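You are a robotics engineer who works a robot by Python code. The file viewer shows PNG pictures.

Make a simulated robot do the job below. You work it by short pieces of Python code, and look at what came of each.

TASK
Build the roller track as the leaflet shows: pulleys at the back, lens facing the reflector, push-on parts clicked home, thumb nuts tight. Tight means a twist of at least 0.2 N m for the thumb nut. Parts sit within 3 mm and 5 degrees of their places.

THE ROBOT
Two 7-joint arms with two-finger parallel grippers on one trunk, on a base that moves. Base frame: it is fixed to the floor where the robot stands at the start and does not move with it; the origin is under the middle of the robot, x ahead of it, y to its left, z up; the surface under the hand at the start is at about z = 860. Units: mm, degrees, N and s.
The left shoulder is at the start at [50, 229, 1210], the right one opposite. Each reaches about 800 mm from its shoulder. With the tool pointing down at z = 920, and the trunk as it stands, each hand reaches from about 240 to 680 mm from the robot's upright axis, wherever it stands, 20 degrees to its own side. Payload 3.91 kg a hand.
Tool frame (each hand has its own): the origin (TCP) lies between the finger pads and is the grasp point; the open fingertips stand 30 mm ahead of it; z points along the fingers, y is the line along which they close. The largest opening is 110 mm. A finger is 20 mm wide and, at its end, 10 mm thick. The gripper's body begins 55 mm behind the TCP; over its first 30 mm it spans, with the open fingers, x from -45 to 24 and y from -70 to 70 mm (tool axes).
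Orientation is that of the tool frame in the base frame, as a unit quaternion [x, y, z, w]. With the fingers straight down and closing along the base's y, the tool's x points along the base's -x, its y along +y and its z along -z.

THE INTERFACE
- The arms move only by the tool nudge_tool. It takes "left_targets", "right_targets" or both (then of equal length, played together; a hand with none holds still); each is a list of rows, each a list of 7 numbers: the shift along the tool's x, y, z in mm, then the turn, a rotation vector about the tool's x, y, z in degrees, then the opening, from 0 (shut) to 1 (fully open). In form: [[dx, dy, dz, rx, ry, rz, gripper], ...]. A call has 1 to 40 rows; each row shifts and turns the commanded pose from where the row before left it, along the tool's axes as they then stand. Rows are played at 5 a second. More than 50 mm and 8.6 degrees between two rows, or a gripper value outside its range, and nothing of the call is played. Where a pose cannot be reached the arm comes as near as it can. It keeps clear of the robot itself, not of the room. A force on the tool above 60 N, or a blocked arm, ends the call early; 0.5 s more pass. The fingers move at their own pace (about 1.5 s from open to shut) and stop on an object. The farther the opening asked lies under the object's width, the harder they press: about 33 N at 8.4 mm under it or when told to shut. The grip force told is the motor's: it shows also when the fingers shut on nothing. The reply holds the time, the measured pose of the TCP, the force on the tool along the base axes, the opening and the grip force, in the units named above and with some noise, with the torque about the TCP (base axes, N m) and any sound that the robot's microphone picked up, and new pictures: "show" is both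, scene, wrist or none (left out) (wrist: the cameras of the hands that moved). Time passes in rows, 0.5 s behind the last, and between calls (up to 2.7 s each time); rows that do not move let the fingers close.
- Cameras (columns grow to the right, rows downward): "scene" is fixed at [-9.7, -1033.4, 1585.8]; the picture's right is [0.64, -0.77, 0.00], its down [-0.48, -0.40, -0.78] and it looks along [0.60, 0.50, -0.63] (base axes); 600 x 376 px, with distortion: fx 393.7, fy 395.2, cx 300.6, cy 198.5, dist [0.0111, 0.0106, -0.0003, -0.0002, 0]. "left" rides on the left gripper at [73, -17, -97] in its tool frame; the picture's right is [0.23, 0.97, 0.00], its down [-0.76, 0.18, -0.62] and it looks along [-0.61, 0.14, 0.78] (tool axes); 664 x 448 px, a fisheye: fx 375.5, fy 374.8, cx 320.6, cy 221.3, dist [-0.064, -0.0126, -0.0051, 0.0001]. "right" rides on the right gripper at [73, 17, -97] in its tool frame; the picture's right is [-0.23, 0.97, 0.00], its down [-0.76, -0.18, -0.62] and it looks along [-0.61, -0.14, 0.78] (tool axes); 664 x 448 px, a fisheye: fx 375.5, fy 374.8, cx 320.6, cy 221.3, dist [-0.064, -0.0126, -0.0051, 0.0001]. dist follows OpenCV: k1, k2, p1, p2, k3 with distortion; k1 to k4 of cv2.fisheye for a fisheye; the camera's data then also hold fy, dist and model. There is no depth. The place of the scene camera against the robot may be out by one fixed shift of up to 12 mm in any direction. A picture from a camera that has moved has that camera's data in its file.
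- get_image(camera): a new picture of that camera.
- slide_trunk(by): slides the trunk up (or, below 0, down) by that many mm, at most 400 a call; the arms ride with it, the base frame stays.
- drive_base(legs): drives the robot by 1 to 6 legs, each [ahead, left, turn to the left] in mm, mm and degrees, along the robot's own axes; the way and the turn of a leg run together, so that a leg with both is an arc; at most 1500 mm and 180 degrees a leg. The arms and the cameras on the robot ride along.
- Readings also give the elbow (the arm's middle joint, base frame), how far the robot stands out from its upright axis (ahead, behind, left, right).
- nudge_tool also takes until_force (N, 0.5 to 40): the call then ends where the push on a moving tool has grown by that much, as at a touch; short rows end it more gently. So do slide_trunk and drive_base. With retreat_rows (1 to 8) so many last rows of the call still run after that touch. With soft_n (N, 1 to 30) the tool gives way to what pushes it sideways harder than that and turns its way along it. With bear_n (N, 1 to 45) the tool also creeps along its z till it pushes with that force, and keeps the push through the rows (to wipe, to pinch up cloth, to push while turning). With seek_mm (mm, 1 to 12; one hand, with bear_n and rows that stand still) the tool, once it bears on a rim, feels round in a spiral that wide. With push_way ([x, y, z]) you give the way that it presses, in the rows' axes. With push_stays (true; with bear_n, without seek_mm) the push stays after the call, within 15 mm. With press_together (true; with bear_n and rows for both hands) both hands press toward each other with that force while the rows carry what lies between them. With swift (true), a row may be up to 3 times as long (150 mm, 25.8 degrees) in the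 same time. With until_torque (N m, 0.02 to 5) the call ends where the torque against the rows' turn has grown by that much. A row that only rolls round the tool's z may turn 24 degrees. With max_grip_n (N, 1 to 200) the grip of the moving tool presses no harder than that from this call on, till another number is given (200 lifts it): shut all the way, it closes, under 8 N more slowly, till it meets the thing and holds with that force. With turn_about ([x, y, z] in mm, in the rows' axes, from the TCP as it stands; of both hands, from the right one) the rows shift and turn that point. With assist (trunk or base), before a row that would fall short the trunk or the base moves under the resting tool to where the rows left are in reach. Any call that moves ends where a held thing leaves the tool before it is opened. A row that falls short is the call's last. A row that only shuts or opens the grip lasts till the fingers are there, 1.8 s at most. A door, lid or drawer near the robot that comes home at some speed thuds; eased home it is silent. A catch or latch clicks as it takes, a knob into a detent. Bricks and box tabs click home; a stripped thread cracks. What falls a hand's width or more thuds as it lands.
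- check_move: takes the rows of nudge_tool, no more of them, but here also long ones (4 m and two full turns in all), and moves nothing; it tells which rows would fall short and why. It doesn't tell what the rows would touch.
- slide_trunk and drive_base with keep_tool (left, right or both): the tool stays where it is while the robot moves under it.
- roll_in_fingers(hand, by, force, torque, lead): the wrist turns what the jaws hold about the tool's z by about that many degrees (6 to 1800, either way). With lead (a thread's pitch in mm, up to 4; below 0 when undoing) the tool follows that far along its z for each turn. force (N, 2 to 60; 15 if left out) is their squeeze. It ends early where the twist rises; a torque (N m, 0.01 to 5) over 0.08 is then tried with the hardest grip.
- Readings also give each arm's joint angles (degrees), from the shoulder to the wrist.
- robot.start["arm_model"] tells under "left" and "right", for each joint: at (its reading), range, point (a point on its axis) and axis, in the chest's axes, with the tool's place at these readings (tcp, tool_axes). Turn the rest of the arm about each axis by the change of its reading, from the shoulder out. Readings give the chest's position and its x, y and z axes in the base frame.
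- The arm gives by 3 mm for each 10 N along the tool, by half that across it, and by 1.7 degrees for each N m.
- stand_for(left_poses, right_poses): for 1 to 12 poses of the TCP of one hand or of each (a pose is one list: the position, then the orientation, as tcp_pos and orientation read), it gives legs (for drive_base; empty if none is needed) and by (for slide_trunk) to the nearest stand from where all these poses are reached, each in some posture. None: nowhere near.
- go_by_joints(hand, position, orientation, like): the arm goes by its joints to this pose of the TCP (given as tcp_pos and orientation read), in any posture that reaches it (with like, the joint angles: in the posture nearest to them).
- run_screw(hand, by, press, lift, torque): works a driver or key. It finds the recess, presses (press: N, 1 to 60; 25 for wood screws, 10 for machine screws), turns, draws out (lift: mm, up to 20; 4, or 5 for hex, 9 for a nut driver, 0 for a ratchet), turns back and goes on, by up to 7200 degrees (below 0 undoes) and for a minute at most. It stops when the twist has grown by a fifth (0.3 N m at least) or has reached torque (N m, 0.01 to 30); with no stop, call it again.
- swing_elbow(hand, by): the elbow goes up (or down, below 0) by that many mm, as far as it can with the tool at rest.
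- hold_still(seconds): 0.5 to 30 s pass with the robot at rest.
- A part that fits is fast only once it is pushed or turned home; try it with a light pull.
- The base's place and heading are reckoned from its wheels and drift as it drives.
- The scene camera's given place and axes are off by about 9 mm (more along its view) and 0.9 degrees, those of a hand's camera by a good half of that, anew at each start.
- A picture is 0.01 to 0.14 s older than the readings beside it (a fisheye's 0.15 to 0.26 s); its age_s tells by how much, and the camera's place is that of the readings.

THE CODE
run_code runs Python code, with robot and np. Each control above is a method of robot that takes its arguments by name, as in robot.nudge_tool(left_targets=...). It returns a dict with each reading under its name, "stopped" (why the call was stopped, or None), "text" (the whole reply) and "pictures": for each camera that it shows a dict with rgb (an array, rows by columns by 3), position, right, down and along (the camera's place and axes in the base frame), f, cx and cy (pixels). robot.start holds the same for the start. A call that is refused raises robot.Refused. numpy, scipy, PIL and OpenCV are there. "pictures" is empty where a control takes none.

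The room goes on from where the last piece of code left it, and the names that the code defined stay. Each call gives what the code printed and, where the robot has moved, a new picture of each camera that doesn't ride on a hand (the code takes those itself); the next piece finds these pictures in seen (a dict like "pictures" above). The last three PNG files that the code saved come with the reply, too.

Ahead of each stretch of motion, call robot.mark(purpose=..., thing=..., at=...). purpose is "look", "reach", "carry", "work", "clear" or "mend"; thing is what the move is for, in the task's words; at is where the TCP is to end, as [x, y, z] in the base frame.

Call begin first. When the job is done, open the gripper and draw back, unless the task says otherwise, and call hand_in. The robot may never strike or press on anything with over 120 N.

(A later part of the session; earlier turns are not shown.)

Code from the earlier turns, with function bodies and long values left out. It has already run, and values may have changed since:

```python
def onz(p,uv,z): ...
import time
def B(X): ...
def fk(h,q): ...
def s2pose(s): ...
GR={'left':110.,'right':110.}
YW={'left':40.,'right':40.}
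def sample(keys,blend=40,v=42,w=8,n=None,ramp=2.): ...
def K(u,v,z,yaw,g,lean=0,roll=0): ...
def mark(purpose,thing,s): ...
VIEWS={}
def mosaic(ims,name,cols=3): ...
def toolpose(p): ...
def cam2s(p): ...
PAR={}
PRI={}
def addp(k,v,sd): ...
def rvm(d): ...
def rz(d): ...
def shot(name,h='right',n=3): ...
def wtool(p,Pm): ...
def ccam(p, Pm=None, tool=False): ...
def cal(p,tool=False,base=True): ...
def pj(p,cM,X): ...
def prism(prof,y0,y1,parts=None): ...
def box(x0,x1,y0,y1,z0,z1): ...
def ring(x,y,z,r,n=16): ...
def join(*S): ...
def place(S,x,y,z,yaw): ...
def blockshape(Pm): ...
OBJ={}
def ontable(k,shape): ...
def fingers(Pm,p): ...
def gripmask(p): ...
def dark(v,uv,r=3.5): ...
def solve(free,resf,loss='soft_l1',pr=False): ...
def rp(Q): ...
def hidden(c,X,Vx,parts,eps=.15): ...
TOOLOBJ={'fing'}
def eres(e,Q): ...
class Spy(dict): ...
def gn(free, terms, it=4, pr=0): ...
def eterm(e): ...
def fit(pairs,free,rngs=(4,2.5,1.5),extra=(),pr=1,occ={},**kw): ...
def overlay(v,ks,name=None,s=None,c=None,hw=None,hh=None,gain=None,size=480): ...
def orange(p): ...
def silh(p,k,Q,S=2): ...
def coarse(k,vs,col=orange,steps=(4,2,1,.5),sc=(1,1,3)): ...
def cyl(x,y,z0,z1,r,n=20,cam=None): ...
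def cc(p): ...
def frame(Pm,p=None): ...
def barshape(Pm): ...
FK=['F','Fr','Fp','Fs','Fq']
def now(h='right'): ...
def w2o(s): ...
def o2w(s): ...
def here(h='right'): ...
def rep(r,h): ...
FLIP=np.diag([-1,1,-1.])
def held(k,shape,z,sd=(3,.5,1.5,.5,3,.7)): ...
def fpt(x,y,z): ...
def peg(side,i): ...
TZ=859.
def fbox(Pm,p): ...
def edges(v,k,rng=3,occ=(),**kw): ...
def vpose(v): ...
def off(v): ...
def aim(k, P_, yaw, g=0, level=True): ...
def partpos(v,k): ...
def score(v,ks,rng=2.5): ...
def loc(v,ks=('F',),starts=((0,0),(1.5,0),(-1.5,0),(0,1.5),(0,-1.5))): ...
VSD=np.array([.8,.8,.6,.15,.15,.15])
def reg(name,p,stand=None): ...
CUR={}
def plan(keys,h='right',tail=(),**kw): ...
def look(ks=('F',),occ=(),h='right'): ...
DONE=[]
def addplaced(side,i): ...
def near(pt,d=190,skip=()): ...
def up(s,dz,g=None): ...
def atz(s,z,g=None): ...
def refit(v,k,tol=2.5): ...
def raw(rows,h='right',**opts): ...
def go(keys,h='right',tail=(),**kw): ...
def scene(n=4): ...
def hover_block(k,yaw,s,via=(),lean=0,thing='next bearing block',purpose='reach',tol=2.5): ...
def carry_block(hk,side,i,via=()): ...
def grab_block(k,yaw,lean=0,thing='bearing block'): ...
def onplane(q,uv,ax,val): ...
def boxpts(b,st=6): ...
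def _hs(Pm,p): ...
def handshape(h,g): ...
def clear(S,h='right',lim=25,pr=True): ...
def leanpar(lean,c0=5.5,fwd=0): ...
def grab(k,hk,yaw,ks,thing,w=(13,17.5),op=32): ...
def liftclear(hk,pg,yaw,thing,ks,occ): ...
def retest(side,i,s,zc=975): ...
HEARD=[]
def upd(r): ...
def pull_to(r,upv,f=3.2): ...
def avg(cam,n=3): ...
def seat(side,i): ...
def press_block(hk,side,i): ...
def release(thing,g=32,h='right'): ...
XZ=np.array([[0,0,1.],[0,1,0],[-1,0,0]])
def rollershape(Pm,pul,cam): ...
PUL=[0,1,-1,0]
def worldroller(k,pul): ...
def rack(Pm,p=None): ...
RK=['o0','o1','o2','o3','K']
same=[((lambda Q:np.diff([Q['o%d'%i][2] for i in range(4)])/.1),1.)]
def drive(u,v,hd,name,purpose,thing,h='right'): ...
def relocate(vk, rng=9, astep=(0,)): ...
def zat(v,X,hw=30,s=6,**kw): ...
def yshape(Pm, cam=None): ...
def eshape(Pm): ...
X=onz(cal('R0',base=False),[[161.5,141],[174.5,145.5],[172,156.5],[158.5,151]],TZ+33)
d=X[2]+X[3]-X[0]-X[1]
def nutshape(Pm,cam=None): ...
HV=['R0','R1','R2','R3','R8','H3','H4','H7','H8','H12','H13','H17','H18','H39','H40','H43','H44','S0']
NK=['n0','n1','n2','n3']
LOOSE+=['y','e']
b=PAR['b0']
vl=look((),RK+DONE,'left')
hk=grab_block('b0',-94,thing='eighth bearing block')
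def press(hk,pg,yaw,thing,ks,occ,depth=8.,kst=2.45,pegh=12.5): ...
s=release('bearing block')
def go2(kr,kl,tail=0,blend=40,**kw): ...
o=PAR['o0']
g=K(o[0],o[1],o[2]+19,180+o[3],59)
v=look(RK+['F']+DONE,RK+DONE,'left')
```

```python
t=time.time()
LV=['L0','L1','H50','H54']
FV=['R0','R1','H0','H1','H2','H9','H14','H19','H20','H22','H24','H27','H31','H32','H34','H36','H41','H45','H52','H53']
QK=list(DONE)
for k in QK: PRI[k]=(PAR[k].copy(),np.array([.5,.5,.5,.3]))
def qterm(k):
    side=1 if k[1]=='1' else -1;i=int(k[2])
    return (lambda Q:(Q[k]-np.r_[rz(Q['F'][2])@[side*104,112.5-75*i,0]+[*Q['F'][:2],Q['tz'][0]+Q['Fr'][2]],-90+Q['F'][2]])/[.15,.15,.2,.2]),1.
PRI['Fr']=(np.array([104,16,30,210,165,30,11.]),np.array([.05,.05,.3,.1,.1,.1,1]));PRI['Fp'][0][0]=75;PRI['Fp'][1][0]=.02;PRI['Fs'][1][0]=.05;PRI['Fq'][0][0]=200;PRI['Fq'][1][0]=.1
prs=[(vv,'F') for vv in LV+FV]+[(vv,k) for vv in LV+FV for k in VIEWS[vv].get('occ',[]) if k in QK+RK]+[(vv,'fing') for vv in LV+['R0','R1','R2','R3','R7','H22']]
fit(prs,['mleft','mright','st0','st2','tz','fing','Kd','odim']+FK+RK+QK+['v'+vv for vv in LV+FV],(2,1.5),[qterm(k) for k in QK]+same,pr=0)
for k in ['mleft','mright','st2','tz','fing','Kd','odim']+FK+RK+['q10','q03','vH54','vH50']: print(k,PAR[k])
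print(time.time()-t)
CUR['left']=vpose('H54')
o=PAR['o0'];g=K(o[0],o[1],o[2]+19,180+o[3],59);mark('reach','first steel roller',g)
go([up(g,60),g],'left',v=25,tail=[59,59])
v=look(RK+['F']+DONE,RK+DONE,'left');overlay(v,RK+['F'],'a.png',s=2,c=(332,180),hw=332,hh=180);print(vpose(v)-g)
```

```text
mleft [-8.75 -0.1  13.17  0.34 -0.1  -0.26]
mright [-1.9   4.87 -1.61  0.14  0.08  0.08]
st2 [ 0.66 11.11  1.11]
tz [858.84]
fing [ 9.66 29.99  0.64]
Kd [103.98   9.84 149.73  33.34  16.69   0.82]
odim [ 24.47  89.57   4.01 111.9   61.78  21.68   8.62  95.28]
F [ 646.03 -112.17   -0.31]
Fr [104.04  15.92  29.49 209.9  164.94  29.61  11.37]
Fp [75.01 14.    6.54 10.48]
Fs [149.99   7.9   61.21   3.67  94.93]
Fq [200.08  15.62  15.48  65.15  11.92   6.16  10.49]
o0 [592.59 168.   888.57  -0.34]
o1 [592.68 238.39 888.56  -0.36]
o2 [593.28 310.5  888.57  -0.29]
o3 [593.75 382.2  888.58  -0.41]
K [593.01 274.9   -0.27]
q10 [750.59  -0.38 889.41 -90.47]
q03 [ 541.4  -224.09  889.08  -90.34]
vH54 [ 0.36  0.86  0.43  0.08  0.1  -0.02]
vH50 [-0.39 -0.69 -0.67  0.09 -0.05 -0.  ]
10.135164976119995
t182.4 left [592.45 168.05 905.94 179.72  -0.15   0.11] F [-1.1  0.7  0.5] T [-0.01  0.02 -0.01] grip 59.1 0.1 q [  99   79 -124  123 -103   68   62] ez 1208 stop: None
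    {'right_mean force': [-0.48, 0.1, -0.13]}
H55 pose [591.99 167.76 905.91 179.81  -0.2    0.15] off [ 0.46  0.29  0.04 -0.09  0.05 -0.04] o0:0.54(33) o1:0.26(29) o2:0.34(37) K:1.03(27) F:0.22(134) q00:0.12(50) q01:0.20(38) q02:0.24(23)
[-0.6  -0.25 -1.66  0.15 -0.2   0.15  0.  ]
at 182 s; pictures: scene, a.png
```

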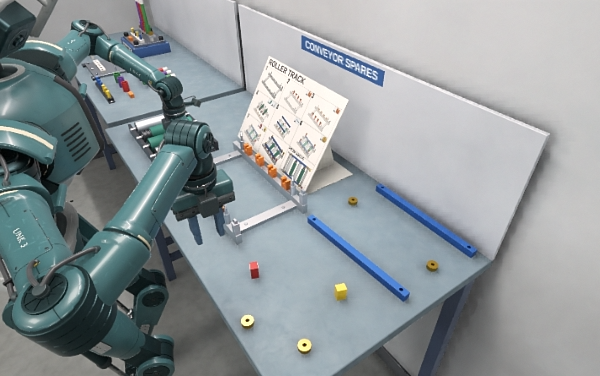

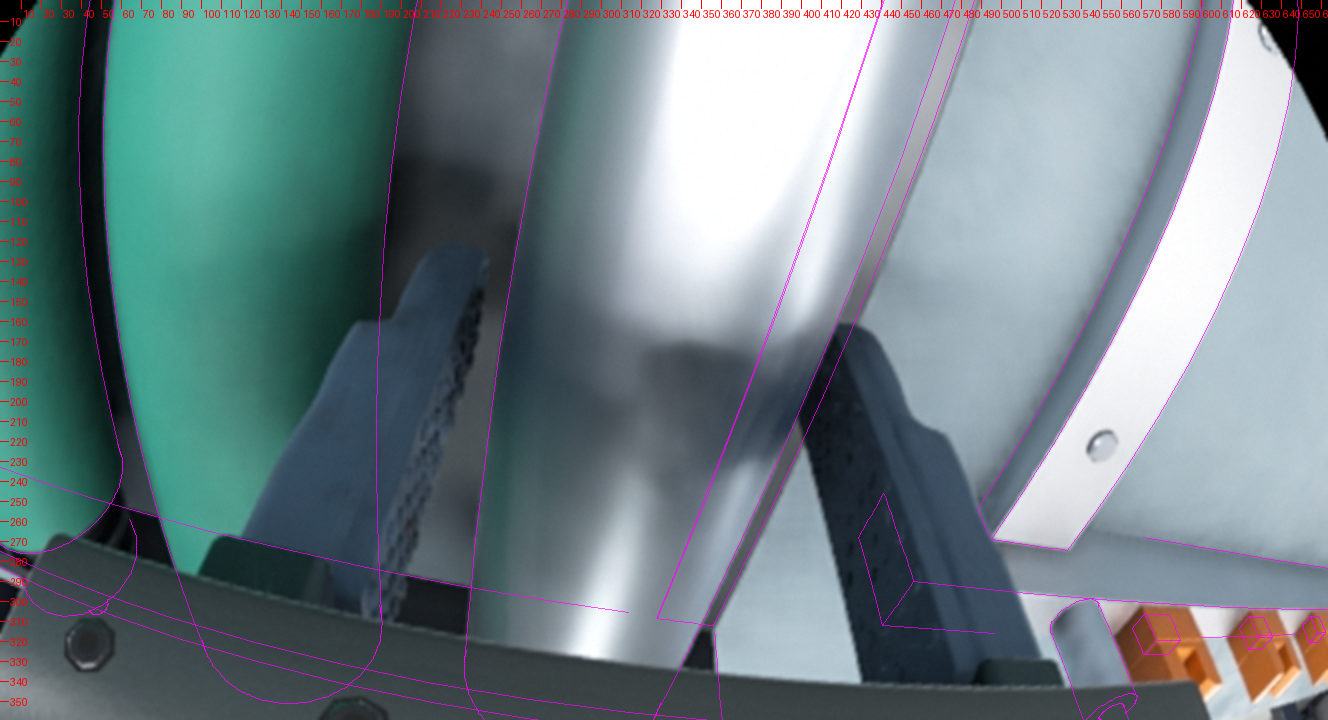

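```python
def heldroller(hk,k,v,pul):
    t,Rt=wtool(VIEWS[v],PAR);x=Rt.T@(PAR[k][:3]-t);print('  in tool',x);assert abs(x[1])<3
    addp(hk,[x[0],0,x[2],0,vpose(v)[4],0],[.01,.3,.5,.01,.5,.3]);TOOLOBJ.add(hk);c=ccam(VIEWS[v],tool=True)[0]
    def f(Pm,p=None):
        R_=rvm(Pm[hk][3:])@FLIP;S=rollershape(Pm,-pul,R_.T@(c-Pm[hk][:3]));return S[0]@R_.T+Pm[hk][:3],S[1],S[2]
    OBJ[hk]=f
def slot(i): return fpt(0,112.5-75*i,51.)
def carry_roller(k,v,i,flip,thing):
    hk='h'+k;heldroller(hk,k,v,PUL[int(k[1])]);r=raw([[0]*7],'left');assert 45<r['left_grip_width']<51;RK.remove(k)
    yaw=(0 if flip else 180)+PAR['F'][2];t1=aim(hk,slot(i)+[0,0,30],yaw);s=CUR['left'];mark('carry',thing+' to block pair %d'%(i+1),t1)
    if flip: ks=[atz(s,1020,0),K(620,(s[1]+t1[1])/2,1035,90,0),atz(t1,1025),t1]
    else: ks=[atz(s,1020,0),atz(t1,1020),t1]
    clear(sample([s]+ks,blend=35),'left')
    r=go(ks,'left',tail=[0,0,0],blend=35);print(r['left_mean force']);assert r['left_grip_width']>44
    v=look(['F']+DONE+RK,[hk]+DONE+RK,'left');d=partpos(v,hk)-slot(i);print('  offset',d);overlay(v,[hk,'F']+DONE,'a.png',s=2,c=(332,180),hw=332,hh=180);return hk,yaw
hk,yaw=carry_roller('o0',v,2,False,'steel roller')
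```

```text
in tool [ 0.54 -0.29 17.34]
t183.5 left [591.8  168.02 905.68 179.69  -0.08  -0.06] F [-0.3 -0.9  0.1] T [-0.01 -0.   -0.02] grip 47.8 32.6 q [  99   78 -124  123 -103   68   62] ez 1208 stop: None
    {'right_mean force': [0.14, 0.22, 0.15]}
{}
t187.0 left [ 646.12 -151.94  955.64  179.69   -0.09   -0.16] F [-0.4  0.4 -3.2] T [-0.   -0.03 -0.02] grip 47.8 32.4 q [  96   18 -109   89  -84   73   84] ez 1232 stop: None
    {'right_mean force': [-0.14, 0.08, -0.22]}
[-0.03, -0.31, -3.78]
 held ho0 [ 0.54  0.11 17.11 -0.   -0.19  0.13] res 0.23(28)
H56 pose [ 646.43 -150.78  956.76  179.83   -0.     -0.2 ] off [-0.31 -1.16 -1.12 -0.13 -0.09  0.04] F:0.24(295) q00:0.37(80) q13:0.32(29) q01:0.17(18) q03:0.41(37) K:0.42(3)
  offset [ 1.14 -1.16 29.8 ]
at 187 s; pictures: scene, a.png
```

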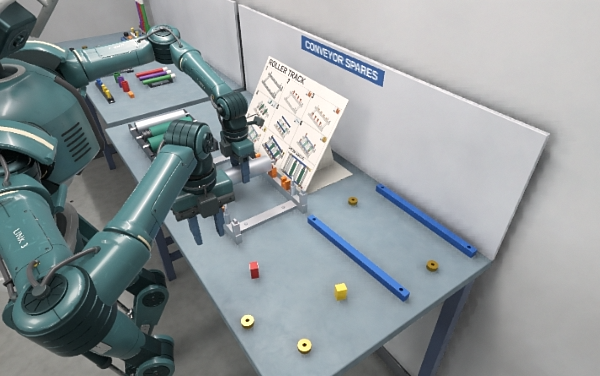

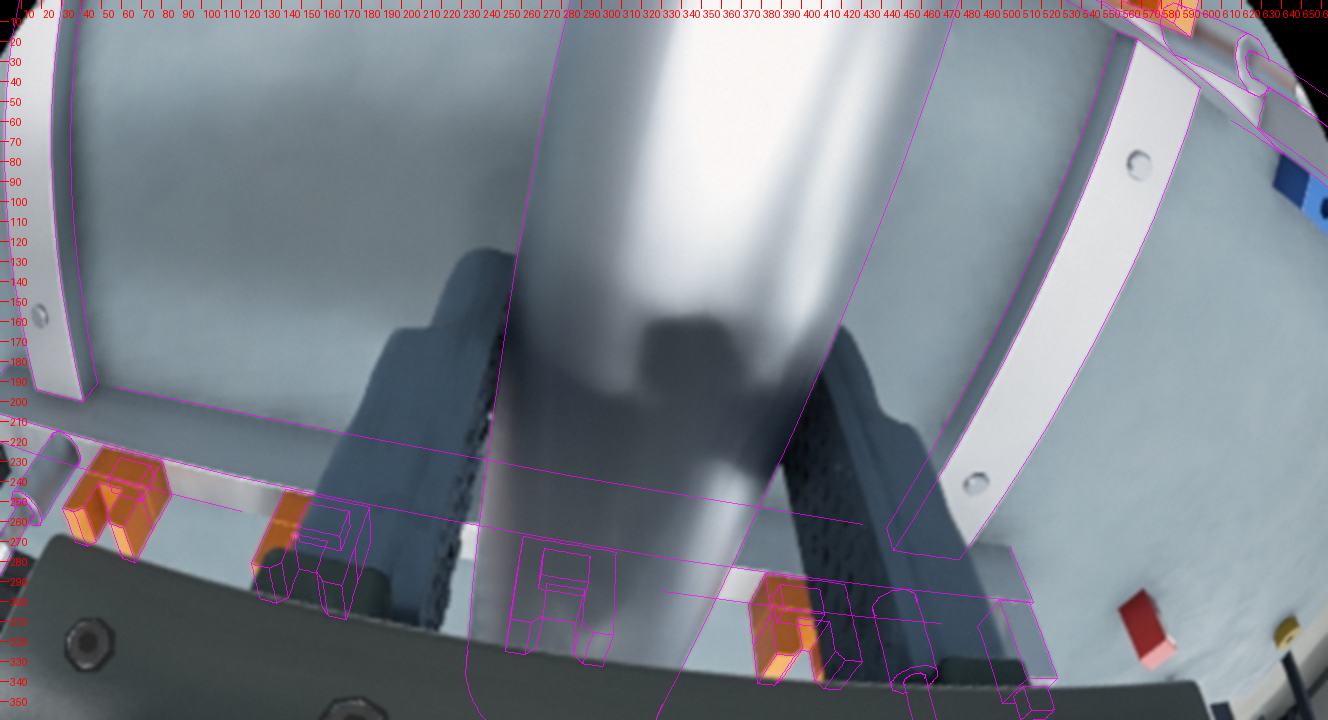

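```python
def set_roller(hk,i,yaw,thing):
    ts=aim(hk,slot(i),yaw);mark('carry',thing+' into the slots of block pair %d'%(i+1),ts)
    r=go([up(ts,23),up(ts,-2)],'left',v=3,blend=2,ramp=1.5,tail=[0,0],opts=dict(until_force=5.5));print(r.get('left_mean force'))
    v=look(['F']+DONE+RK,[hk]+DONE+RK,'left');d=partpos(v,hk)-slot(i);print('  seat offset',d)
    assert not r.get('heard') and abs(d[2])<1.5
    return v
v=set_roller(hk,2,yaw,'steel roller')
```

```text
t190.4 left [ 642.47 -149.72  926.2   179.76   -0.05   -0.1 ] F [-0.8 -1.2 -1.6] T [0.   0.02 0.01] grip 47.8 32.0 q [  93   18 -111   88  -86   70   85] ez 1221 stop: stopped in row 14 (left hand): the force on the tool changed by as much as was asked; the commanded pose now lies on the row's line, as far along as the tool got
    {'stopped in row 14 (left hand)': "the force on the tool changed by as much as was asked; the commanded pose now lies on the row's line, as far along as the tool got"}
None
 held ho0 [ 0.54  0.05 16.97 -0.   -0.18  0.14] res 0.40(30)
H57 pose [ 644.67 -149.26  927.43  179.8    -0.04   -0.22] off [-2.2  -0.46 -1.23 -0.04 -0.01  0.12] F:0.27(191) q00:0.12(18) q13:0.30(36) q01:0.12(4) q03:0.18(6)
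  seat offset [-0.6   0.42  0.62]
at 190 s; pictures: scene
```

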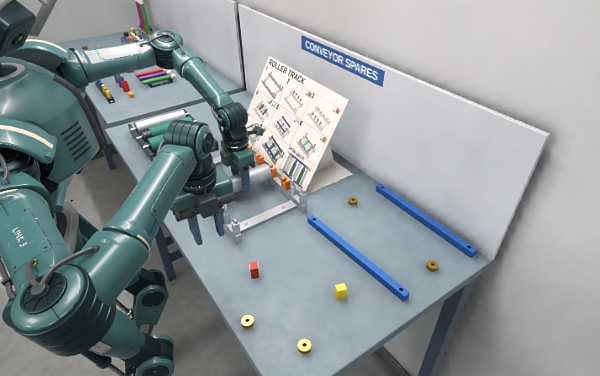

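```python
SET=[]
def placed_roller(i,pul):
    k='w%d'%i;addp(k,[*slot(i),PAR['F'][2]],[1,1,1,.3]);worldroller(k,pul);DONE.append(k);SET.append(k)
def reach_roller(k,s,thing):
    o=PAR[k];g=K(o[0],o[1],o[2]+19,180+o[3],59);mark('reach',thing,g)
    ks=[atz(s,1008),up(g,105),up(g,90)]
    if abs(s[3]-180)>90: ks=[atz(s,1005),K(620,(s[1]+g[1])/2,1020,90,59),up(g,105),up(g,90)]
    clear(sample([s]+ks,blend=35),'left')
    go(ks,'left',tail=[59,59],blend=35)
    v=look(RK+['F']+DONE,RK+DONE,'left');overlay(v,RK+SET,'b.png',s=2,c=(332,170),hw=332,hh=170)
    old=PAR[k].copy();PRI[k]=(old.copy(),np.array([.5,1,.3,.2]));fit([(v,k)],[k],(3,1.5));assert np.abs(PAR[k]-old).max()<2
    o=PAR[k];g=K(o[0],o[1],o[2]+19,180+o[3],59);go([up(g,60),g],'left',v=25,tail=[59,59])
    v=look(RK+['F']+DONE,RK+DONE,'left');print(vpose(v)-g);return v
s=release('steel roller',59,'left');placed_roller(2,0)
v=reach_roller('o1',s,'first green roller')
overlay(v,RK+['F'],'a.png',s=1,c=(332,180),hw=332,hh=180);
```

```text
t190.9 left [ 642.7  -149.68  926.28  179.77   -0.07   -0.09] F [-0.1  0.4  0.3] T [-0.    0.01 -0.01] grip 58.6 0.1 q [  93   18 -111   88  -86   70   85] ez 1221 stop: None
    {'right_mean force': [-0.06, -0.34, 0.15]}
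{}
t194.3 left [592.52 238.96 998.04 179.7   -0.15   0.12] F [ 0.2 -1.3  0. ] T [0.01 0.   0.02] grip 58.6 0.0 q [ 108   95 -111  124  -94   88   45] ez 1199 stop: None
    {'right_mean force': [0.26, 0.33, 0.07]}
H58 pose [591.71 238.79 996.84 179.68  -0.19   0.08] off [0.81 0.17 1.21 0.02 0.04 0.04] o1:0.29(86) o2:0.23(39) o3:0.11(67) K:0.56(99) F:0.19(215) q00:0.23(75) q01:0.25(62) q02:0.20(40) w2:0.90(15)
  o1 [593.1  238.45 888.4   -0.35] +- [0.26 0.07 0.24 0.07]
  med res H58/o1:0.17(85)
t196.0 left [592.88 237.89 906.72 179.6    0.07   0.09] F [-0.1  0.4 -0.2] T [-0.05 -0.    0.  ] grip 58.6 0.0 q [  96   90 -119  120 -102   70   47] ez 1203 stop: None
    {'right_mean force': [-0.17, 0.41, 0.29]}
H59 pose [594.31 238.54 906.44 179.75  -0.02   0.08] off [-1.43 -0.64  0.28 -0.15  0.1   0.01] o1:0.17(74) o2:0.12(26) o3:0.10(28) K:0.54(67) F:0.26(147) q00:0.16(31) q01:0.29(23)
[ 1.21  0.09 -0.96  0.1  -0.02  0.08  0.  ]
at 196 s; pictures: scene, b.png, a.png
```

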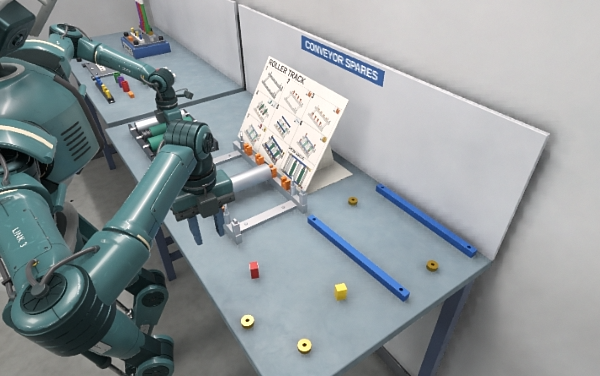

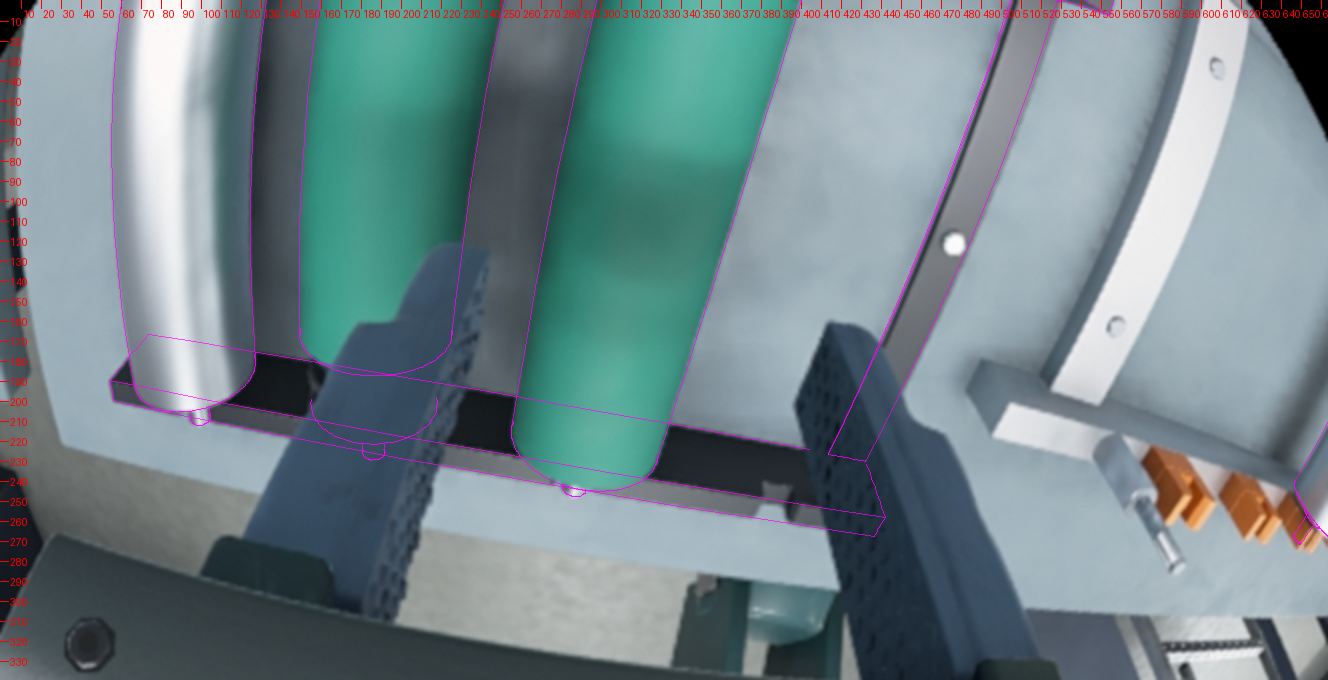

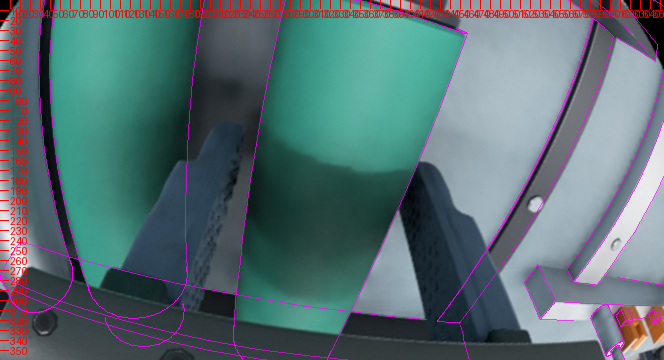

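```python
hk,yaw=carry_roller('o1',v,3,False,'green roller')
v=set_roller(hk,3,yaw,'green roller')
```

```text
in tool [-1.22  0.07 18.04]
t197.1 left [592.87 238.38 906.71 179.61   0.07   0.04] F [-0.8 -0.3 -0.2] T [ 0.05  0.02 -0.02] grip 47.7 33.1 q [  96   90 -119  120 -102   70   47] ez 1203 stop: None
    {'right_mean force': [0.0, 0.0, 0.04]}
{}
t201.4 left [ 642.94 -224.67  958.74  179.16    0.09    0.09] F [ 0.5 -0.8 -5.4] T [-0.02 -0.04 -0.02] grip 47.7 32.9 q [  92    6 -105   74  -84   76   82] ez 1219 stop: None
    {'right_mean force': [-0.41, 0.15, 0.21]}
[-0.22, 0.07, -4.45]
 held ho1 [-1.21  0.17 18.05 -0.   -1.27  0.15] res 0.46(72)
H60 pose [ 644.49 -225.54  958.82  179.27    0.3    -0.06] off [-1.56  0.86 -0.07 -0.11 -0.21  0.15] F:0.21(88) q00:0.33(17) q01:0.37(92) w2:0.34(35)
  offset [-2.24 -1.01 30.93]
t204.7 left [ 645.97 -223.6   928.02  179.62   -0.03    0.23] F [-0.4 -0.4 -3.8] T [ 0.02  0.07 -0.02] grip 47.7 32.8 q [  90    5 -108   72  -84   73   82] ez 1203 stop: stopped in row 14 (left hand): the force on the tool changed by as much as was asked; the commanded pose now lies on the row's line, as far along as the tool got
    {'stopped in row 14 (left hand)': "the force on the tool changed by as much as was asked; the commanded pose now lies on the row's line, as far along as the tool got"}
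None
 held ho1 [-1.21  0.18 17.75  0.   -1.4   0.06] res 0.39(70)
H61 pose [ 646.88 -224.54  927.57  179.67    0.14    0.16] off [-0.91  0.94  0.45 -0.05 -0.17  0.07] F:0.29(69) q01:0.22(15) w2:0.32(28)
  seat offset [ 0.2  -0.1  -0.02]
at 205 s; pictures: scene, a.png
```

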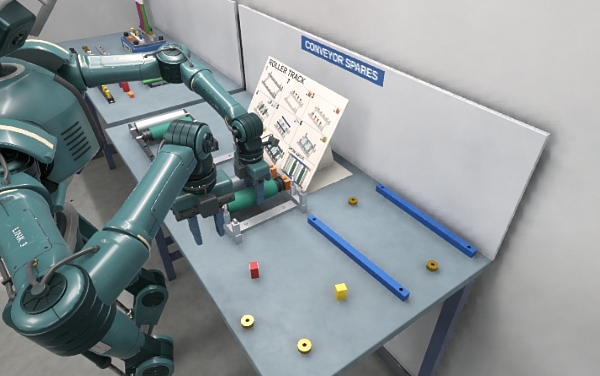

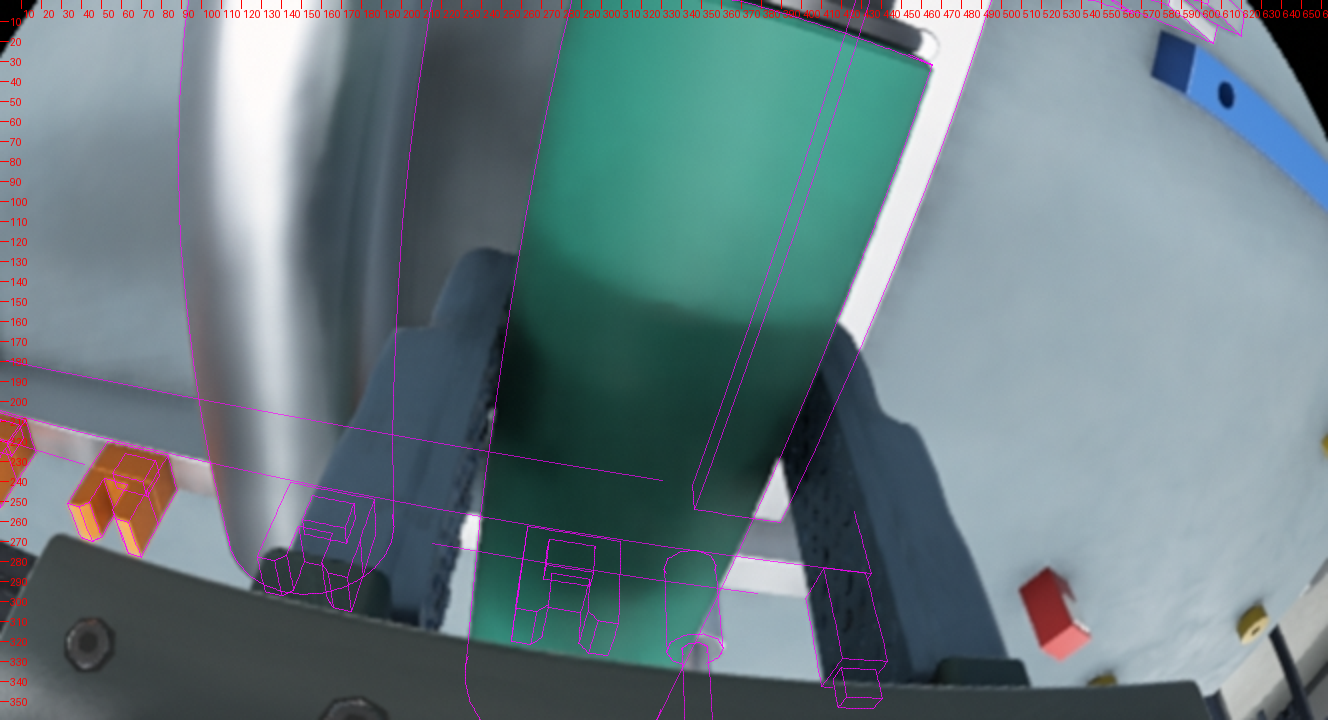

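```python
s=release('green roller',59,'left');placed_roller(3,1)
_hr=heldroller
def heldroller(hk,k,v,pul):
    _hr(hk,k,v,pul);PRI[hk][1][4]=.03
v=reach_roller('o2',s,'second green roller')
hk,yaw=carry_roller('o2',v,1,True,'green roller, turned so that its pulley is at the back,')
```

```text
t205.2 left [ 646.31 -223.76  928.53  179.63   -0.03    0.24] F [ 0.7 -0.3 -1.2] T [-0.02 -0.01  0.  ] grip 58.7 0.0 q [  90    5 -108   72  -84   73   82] ez 1203 stop: None
    {'right_mean force': [-0.23, 0.27, 0.01]}
{}
t209.1 left [589.68 311.97 998.07 179.59  -0.37   0.13] F [ 1.2 -0.2 -0.4] T [-0.01 -0.    0.  ] grip 58.7 0.0 q [ 111  105 -112  118  -95   91   30] ez 1183 stop: None
    {'right_mean force': [-0.33, 0.11, 0.19]}
H62 pose [589.27 311.97 996.94 179.71  -0.45   0.11] off [ 0.41 -0.    1.13 -0.12  0.08  0.02] o2:0.24(98) o3:0.30(23) K:0.42(180) F:0.20(189) q00:0.25(66) q01:0.24(46) q02:0.06(1)
  o2 [593.37 310.5  888.45  -0.31] +- [0.21 0.07 0.24 0.08]
  med res H62/o2:0.18(98)
t210.8 left [595.24 309.62 909.28 179.54   0.02  -0.16] F [-0.2 -0.1 -0.9] T [-0.02  0.04  0.  ] grip 58.7 0.1 q [ 102   99 -122  113 -100   72   31] ez 1193 stop: None
    {'right_mean force': [0.06, -0.17, 0.45]}
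H63 pose [596.09 310.31 908.75 179.6    0.14  -0.27] off [-0.86 -0.69  0.53 -0.07 -0.12  0.11] o2:0.32(54) o3:0.08(28) K:0.17(79) F:0.24(94) q00:0.22(25)
[ 2.72 -0.19  1.3  -0.08  0.14 -0.27  0.  ]
  in tool [-2.67 -0.08 20.31]
t211.9 left [595.24 309.67 909.27 179.53   0.02  -0.19] F [-0.8  0.1  0.9] T [0.   0.02 0.02] grip 47.6 32.8 q [ 102   99 -122  113 -100   72   31] ez 1193 stop: None
    {'right_mean force': [-0.15, 0.3, -0.17]}
{}
t218.2 left [642.49 -75.55 960.27  -0.17   0.17  -0.51] F [ 0.4 -0.2 -3.7] T [-0.03 -0.03 -0.03] grip 47.6 32.7 q [  95   33 -107  102  -89   74  -97] ez 1229 stop: None
    {'right_mean force': [0.09, -0.17, -0.29]}
[0.43, -0.44, -4.34]
 held ho2 [-2.67  0.11 20.47 -0.    0.14 -0.  ] res 0.19(55)
H64 pose [643.68 -74.07 959.81  -0.14   0.27  -0.55] off [-1.19 -1.48  0.46 -0.03 -0.11  0.04] F:0.22(204) q00:0.21(37) q13:0.27(37) q10:0.35(48) w2:0.21(38) w3:0.28(74) K:0.32(157)
  offset [ 0.22  0.51 29.51]
at 218 s; pictures: scene, b.png, a.png
```

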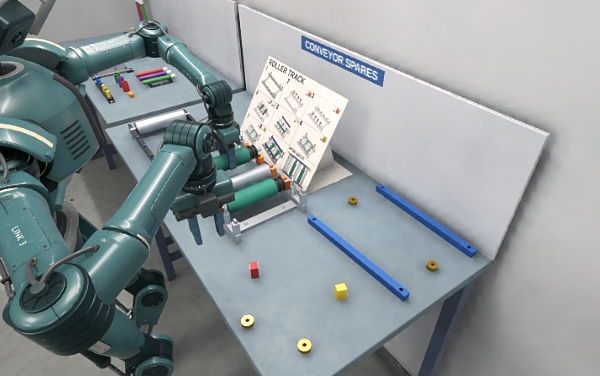

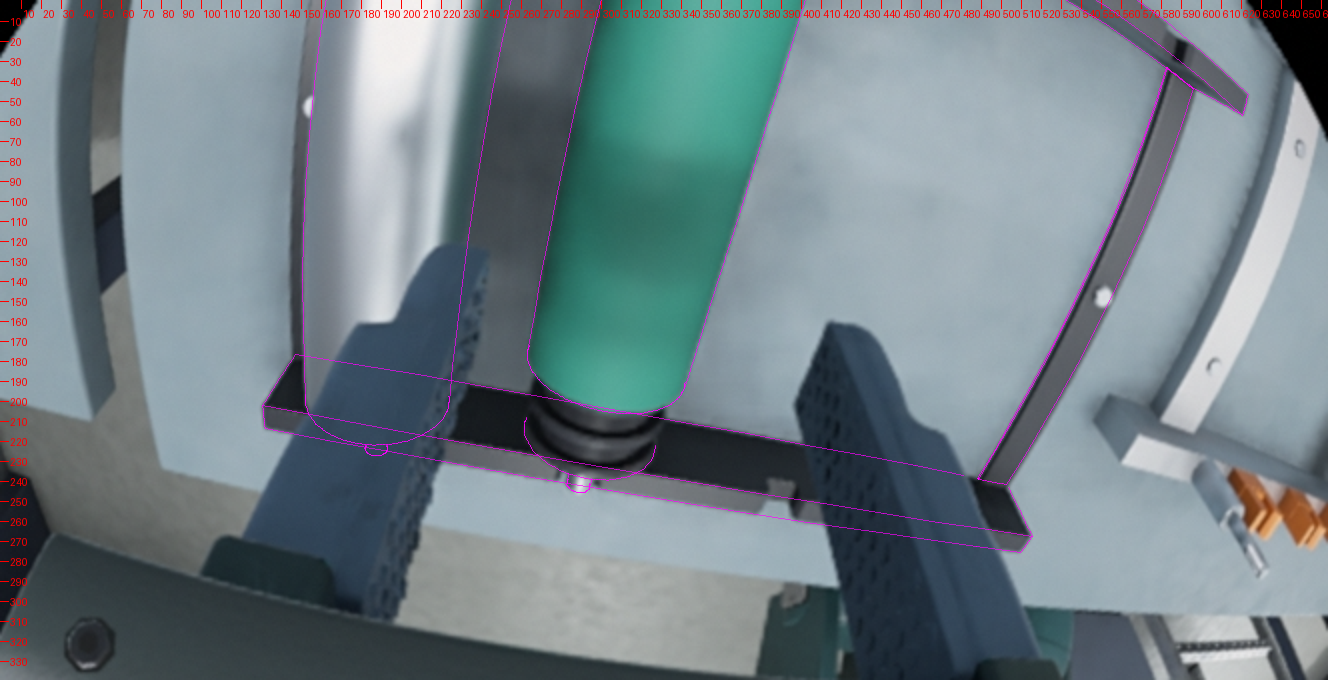

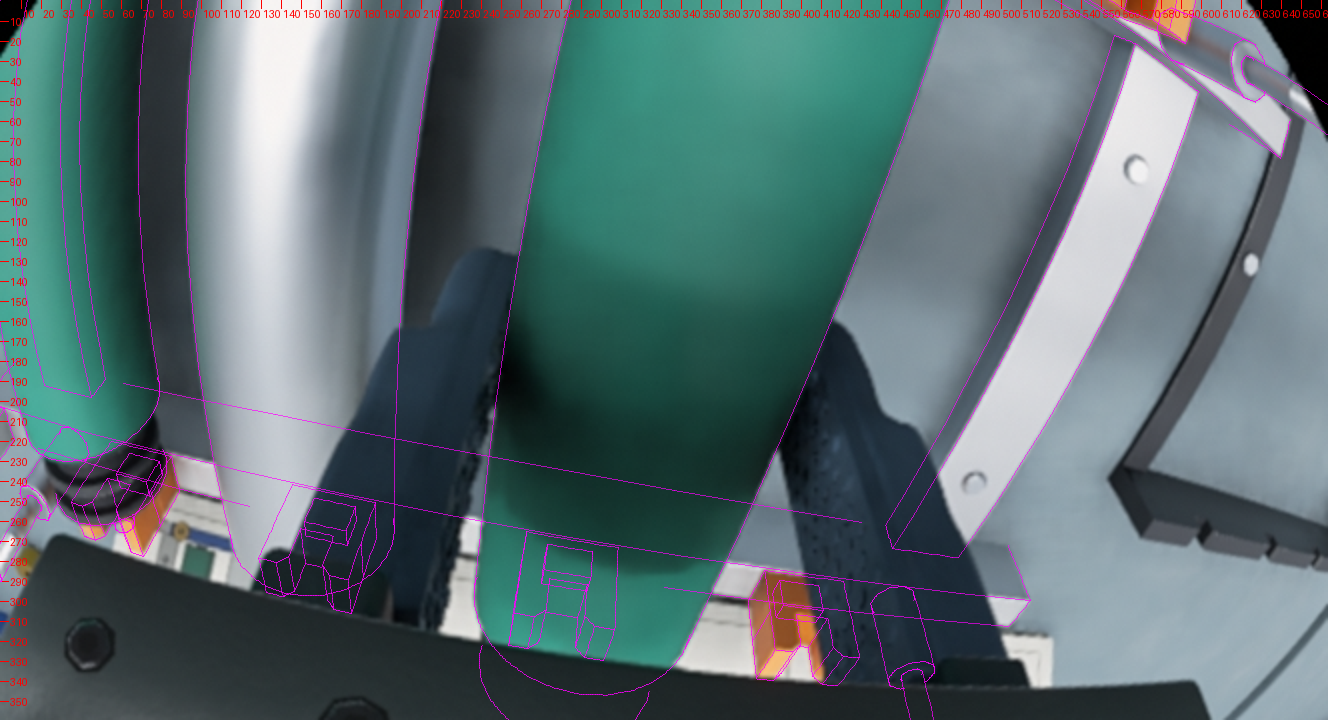

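```python
v=set_roller(hk,1,yaw,'green roller')
s=release('green roller',59,'left');placed_roller(1,1)
k='o3';o=PAR[k];g=K(o[0],o[1],o[2]+19,o[3],59);mark('reach','last steel roller',g)
go([atz(s,1010),up(g,105),up(g,90)],'left',tail=[59,59],blend=35)
v=look(RK+['F']+DONE,RK+DONE,'left');overlay(v,RK+SET,'b.png',s=2,c=(332,170),hw=332,hh=170)
old=PAR[k].copy();PRI[k]=(old.copy(),np.array([.5,1,.3,.2]));fit([(v,k)],[k],(3,1.5));print(PAR[k]-old)
```

```text
t221.8 left [642.7  -75.21 930.51  -0.35  -0.04   0.23] F [-0.6  0.3 -3.6] T [ 0.01  0.01 -0.08] grip 47.6 33.0 q [  92   32 -109  100  -92   72  -97] ez 1214 stop: stopped in row 15 (left hand): the force on the tool changed by as much as was asked; the commanded pose now lies on the row's line, as far along as the tool got
    {'right_mean force': [-0.34, -0.05, -0.42], 'stopped in row 15 (left hand)': "the force on the tool changed by as much as was asked; the commanded pose now lies on the row's line, as far along as the tool got"}
[-0.26, 1.98, -1.95]
 held ho2 [-2.67  0.12 20.46 -0.    0.14  0.01] res 0.19(53)
H65 pose [643.19 -75.17 930.21  -0.26   0.05   0.19] off [-0.49 -0.04  0.3  -0.09 -0.1   0.05] F:0.24(136) q00:0.28(69) q13:0.66(6) q10:0.16(9) w2:0.22(30) w3:0.25(40) K:0.26(122)
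  seat offset [-0.35 -0.33 -0.08]
t222.3 left [642.97 -75.3  930.74  -0.35  -0.02   0.2 ] F [-0.2 -0.1  0. ] T [-0.02  0.    0.06] grip 58.6 0.0 q [  92   32 -109  100  -92   72  -97] ez 1215 stop: None
    {'right_mean force': [-0.17, 0.37, -0.1]}
t226.0 left [591.8  381.59 998.87  -0.43  -0.03   0.04] F [-0.1  0.2  0. ] T [-0.03  0.02  0.01] grip 58.6 0.2 q [ 105  108 -105  108  -95   90 -164] ez 1187 stop: None
    {'right_mean force': [0.23, -0.06, -0.11]}
H66 pose [592.48 381.55 997.49  -0.31  -0.     0.3 ] off [-0.67  0.03  1.38 -0.11 -0.03 -0.26] o3:0.28(53) K:0.34(140) F:0.36(18)
  o3 [593.59 382.26 888.59  -0.35] +- [0.27 0.13 0.26 0.11]
  med res H66/o3:0.25(53)
[-0.16  0.06  0.01  0.05]
at 226 s; pictures: scene, b.png
```

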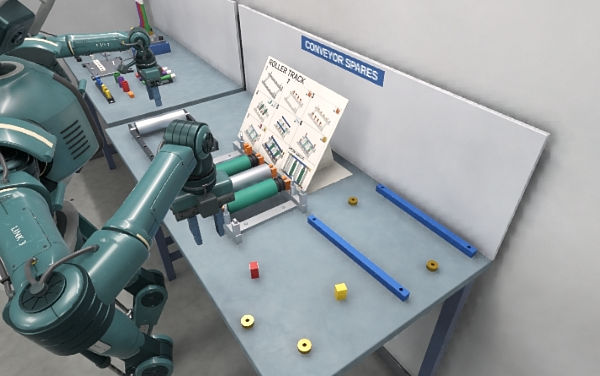

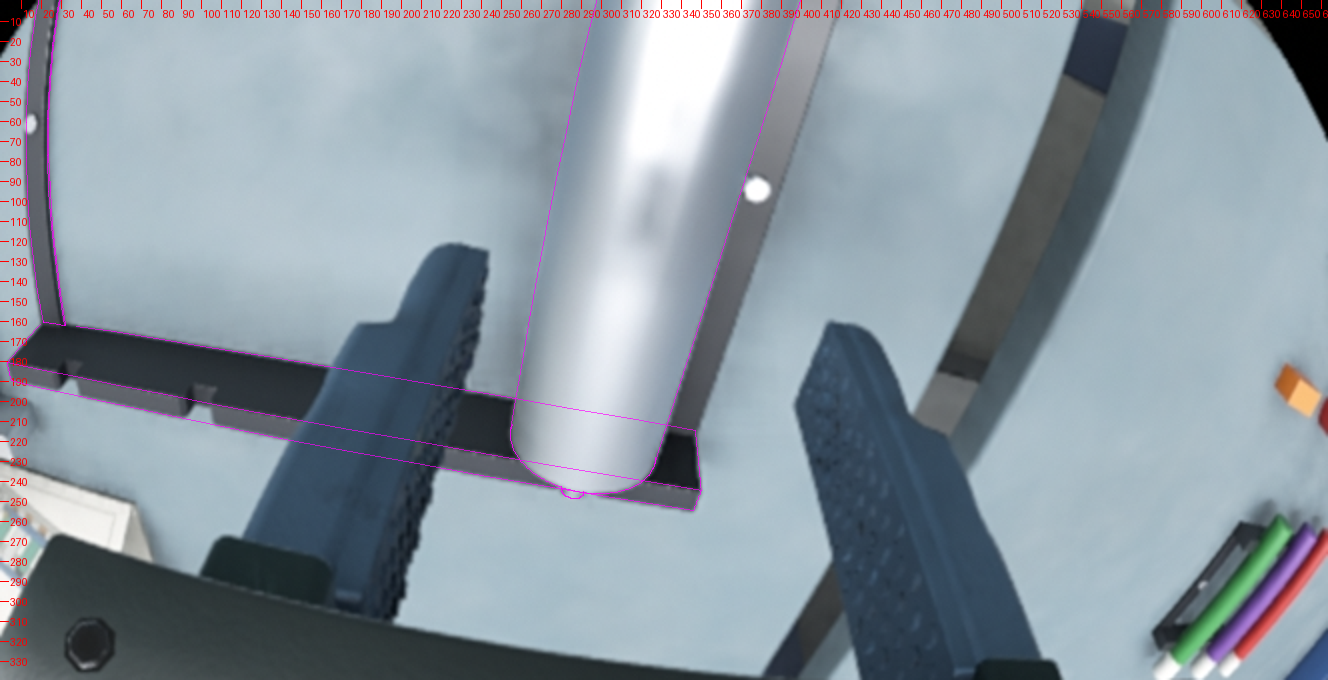

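```python
o=PAR[k];g=K(o[0],o[1],o[2]+19,o[3],59);go([up(g,60),g],'left',v=25,tail=[59,59])
v=look(RK+['F']+DONE,RK+DONE,'left');print(vpose(v)-g)
def fkpos(h,r): x,Rk,_,_=fk(h,r[h+'_joint angles']);return o2w(np.r_[B(np.array(r['chest axes']).T@x+r['chest position']),0,0,0,0])[:3]
for vv in ('H54','H55','H58','H59','H62','H63','H66',v): print(vv,fkpos('left',VIEWS[vv]['r'])-vpose(vv)[:3])
overlay(v,RK+['F'],'a.png',s=2,c=(332,180),hw=332,hh=180);
```

```text
t227.7 left [595.36 381.98 908.53  -0.34   0.07   0.13] F [ 0.5 -0.4  0.7] T [ 0.02 -0.    0.02] grip 58.6 0.0 q [ 101  104 -120  103  -97   72 -163] ez 1194 stop: None
    {'right_mean force': [-0.36, -0.42, -0.29]}
H67 pose [594.86 382.62 907.63  -0.3    0.02   0.09] off [ 0.49 -0.64  0.9  -0.04  0.05  0.04] o3:0.21(32) K:0.15(20)
[1.27 0.36 0.03 0.05 0.02 0.09 0.  ]
H54 [-0.41  0.04  0.68]
H55 [-0.34 -0.22  0.77]
H58 [ 0.29  0.43 -0.44]
H59 [-0.97 -0.3  -0.51]
H62 [ 0.34 -0.76  1.01]
H63 [-0.72 -0.05  0.81]
H66 [ 0.5   1.79 -0.26]
H67 [-0.07 -0.03  0.74]
at 228 s; pictures: scene, a.png
```

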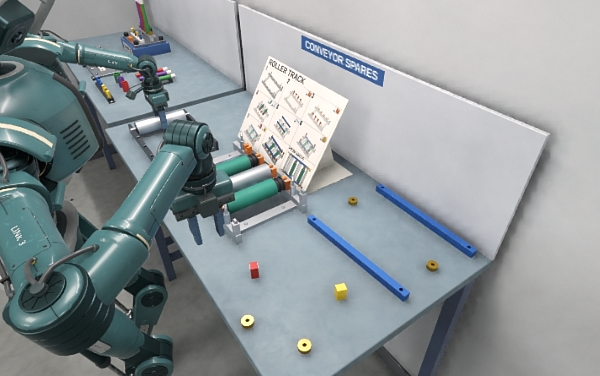

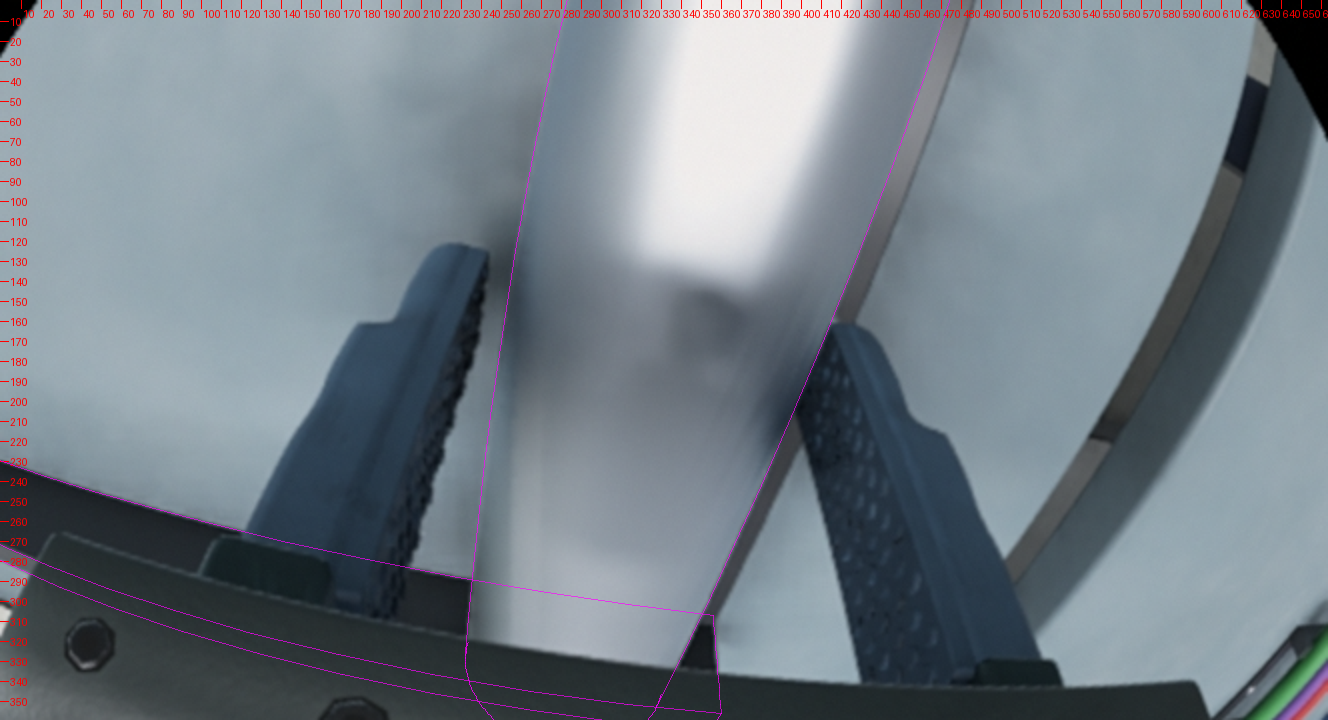

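```python
hk='ho3';heldroller(hk,'o3',v,0);r=raw([[0]*7],'left');assert 45<r['left_grip_width']<51;RK.remove('o3')
yaw=PAR['F'][2];t1=aim(hk,slot(0)+[0,0,30],yaw);s=CUR['left'];mark('carry','steel roller to block pair 1',t1)
r=go([atz(s,1022,0),atz(t1,1022),t1],'left',tail=[0,0,0],blend=25);assert r['left_grip_width']>44
v=look(['F']+DONE+RK,[hk]+DONE+RK,'left');d=partpos(v,hk)-slot(0);print('  offset',d);overlay(v,[hk,'F']+DONE,'a.png',s=1,c=(332,180),hw=332,hh=180)
assert np.linalg.norm(d[:2])<5
v=set_roller(hk,0,yaw,'steel roller')
```

```text
in tool [ 1.28 -0.39 19.03]
t228.8 left [594.34 381.91 908.92  -0.28  -0.21  -0.36] F [0.5 0.1 0. ] T [ 0.02  0.01 -0.02] grip 48.0 32.8 q [ 101  104 -120  103  -97   72 -164] ez 1194 stop: None
    {'right_mean force': [-0.3, -0.15, 0.02]}
t232.5 left [645.46   2.07 961.55  -0.37  -0.13  -0.27] F [ 0.7  0.1 -3.2] T [0.02 0.01 0.02] grip 48.0 32.6 q [  96   47 -108  109  -91   75 -103] ez 1229 stop: None
    {'right_mean force': [0.17, -0.41, 0.32]}
 held ho3 [ 1.28  0.02 19.5  -0.    0.02 -0.06] res 0.31(40)
H68 pose [647.02   1.6  961.08  -0.38   0.01  -0.59] off [-1.56  0.46  0.47  0.01 -0.14  0.32] F:0.22(51) q12:0.30(33) q13:0.07(11) w2:0.46(58) w3:0.58(5) w1:0.29(45) K:0.26(178)
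  offset [-0.89  1.1  31.74]
t235.6 left [646.72  -0.33 930.84  -0.42   0.02   0.4 ] F [-1.3  4.  -1.9] T [ 0.07  0.02 -0.03] grip 48.0 33.0 q [  93   45 -111  106  -93   72 -103] ez 1215 stop: stopped in row 13 (left hand): the force on the tool changed by as much as was asked; the commanded pose now lies on the row's line, as far along as the tool got
    {'stopped in row 13 (left hand)': "the force on the tool changed by as much as was asked; the commanded pose now lies on the row's line, as far along as the tool got"}
None
 held ho3 [ 1.28 -0.1  19.13 -0.    0.02 -0.06] res 0.15(36)
H69 pose [648.64   0.13 929.53  -0.42   0.15   0.17] off [-1.92 -0.45  1.32 -0.   -0.14  0.23] F:0.24(57) q12:0.52(4) w2:0.26(30) w1:0.23(25) K:0.31(165)
  seat offset [ 0.78 -0.24  0.55]
at 236 s; pictures: scene, a.png
```

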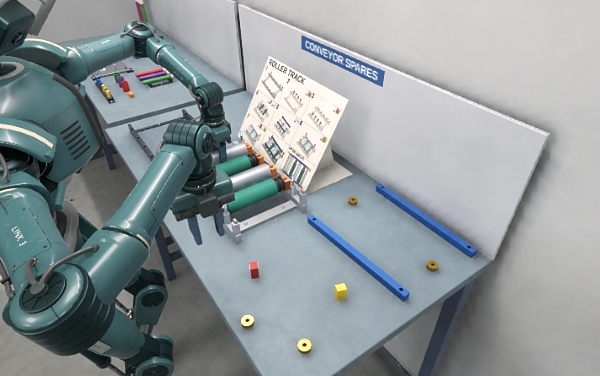

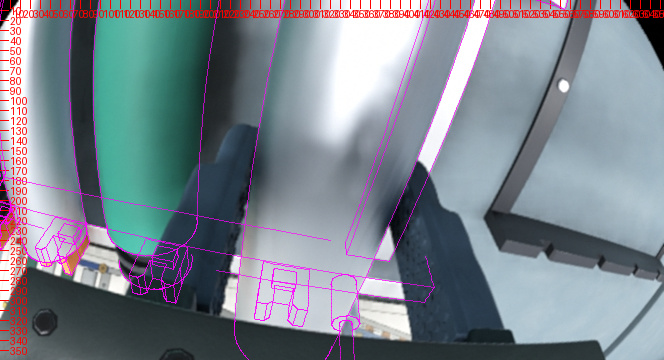

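```python
s=release('steel roller',59,'left');placed_roller(0,0)
g=K(611,253,1130,10,59);mark('clear','rollers',g)
go([atz(s,1030),g],'left',blend=40)
drive(195,-275,42,'st3','reach','the two blue bars')
vr=look((),DONE,'right')
relocate([(vr,['F','r0','r1','n2','n3','y']+DONE)],rng=10,astep=(-.8,0,.8))
overlay(vr,['F','r0','r1','n2','n3','y']+DONE,'a.png',s=2,c=(332,160),hw=332,hh=160);print(HEARD)
```

```text
t236.2 left [648.48  -1.83 930.5   -0.4    0.05   0.44] F [-0.2  0.6 -0.1] T [ 0.02 -0.   -0.01] grip 59.0 0.1 q [  93   44 -111  106  -93   72 -103] ez 1217 stop: None
    {'right_mean force': [0.07, 0.02, -0.08]}
t238.9 left [ 611.66  250.49 1133.35   10.06    0.03    0.04] F [-0.6 -0.4  0.2] T [ 0.01  0.   -0.03] grip 59.0 0.0 q [ 117   90  -96  115  -80  109 -127] ez 1220 stop: None
t242.0 left [ 139.22  261.2  1132.61   69.26    0.08    0.03] F [ 0.7  0.3 -1. ] T [-0.01 -0.    0.  ] grip 59.0 0.0 q [ 117   90  -96  115  -80  109 -127] ez 1220 stop: None
t242.0 right [ 639.48 -250.98 1071.65  -33.92    0.28    0.01] F [ 0.3  0.6 -1. ] T [-0.04 -0.03 -0.02] grip 35.0 0.1 q [ 79  72 -68 128 -85 102 -47] ez 1203 stop: None
[110.1, -315.8, 27.4] [404.0, 295.0, 598.0, 585.0]
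  st3 [ 7.11  5.79 -0.07] +- [0.93 0.81 0.15]
  vH70 [ 0.17 -0.14  0.69  0.27  0.01  0.06] +- [0.79 0.79 0.17 0.07 0.09 0.15]
  med res H70/F:0.43(111) H70/r0:0.51(29) H70/y:0.31(38) H70/q11:0.54(44) H70/q12:0.51(32) H70/q13:0.73(39) H70/q10:1.16(5) H70/w2:0.74(22) H70/w3:0.27(61) H70/w1:0.84(16)
[(117.5, 'snap'), (127.9, 'snap'), (144.6, 'snap'), (158.2, 'snap'), (174.9, 'snap')]
at 242 s; pictures: scene, a.png
```

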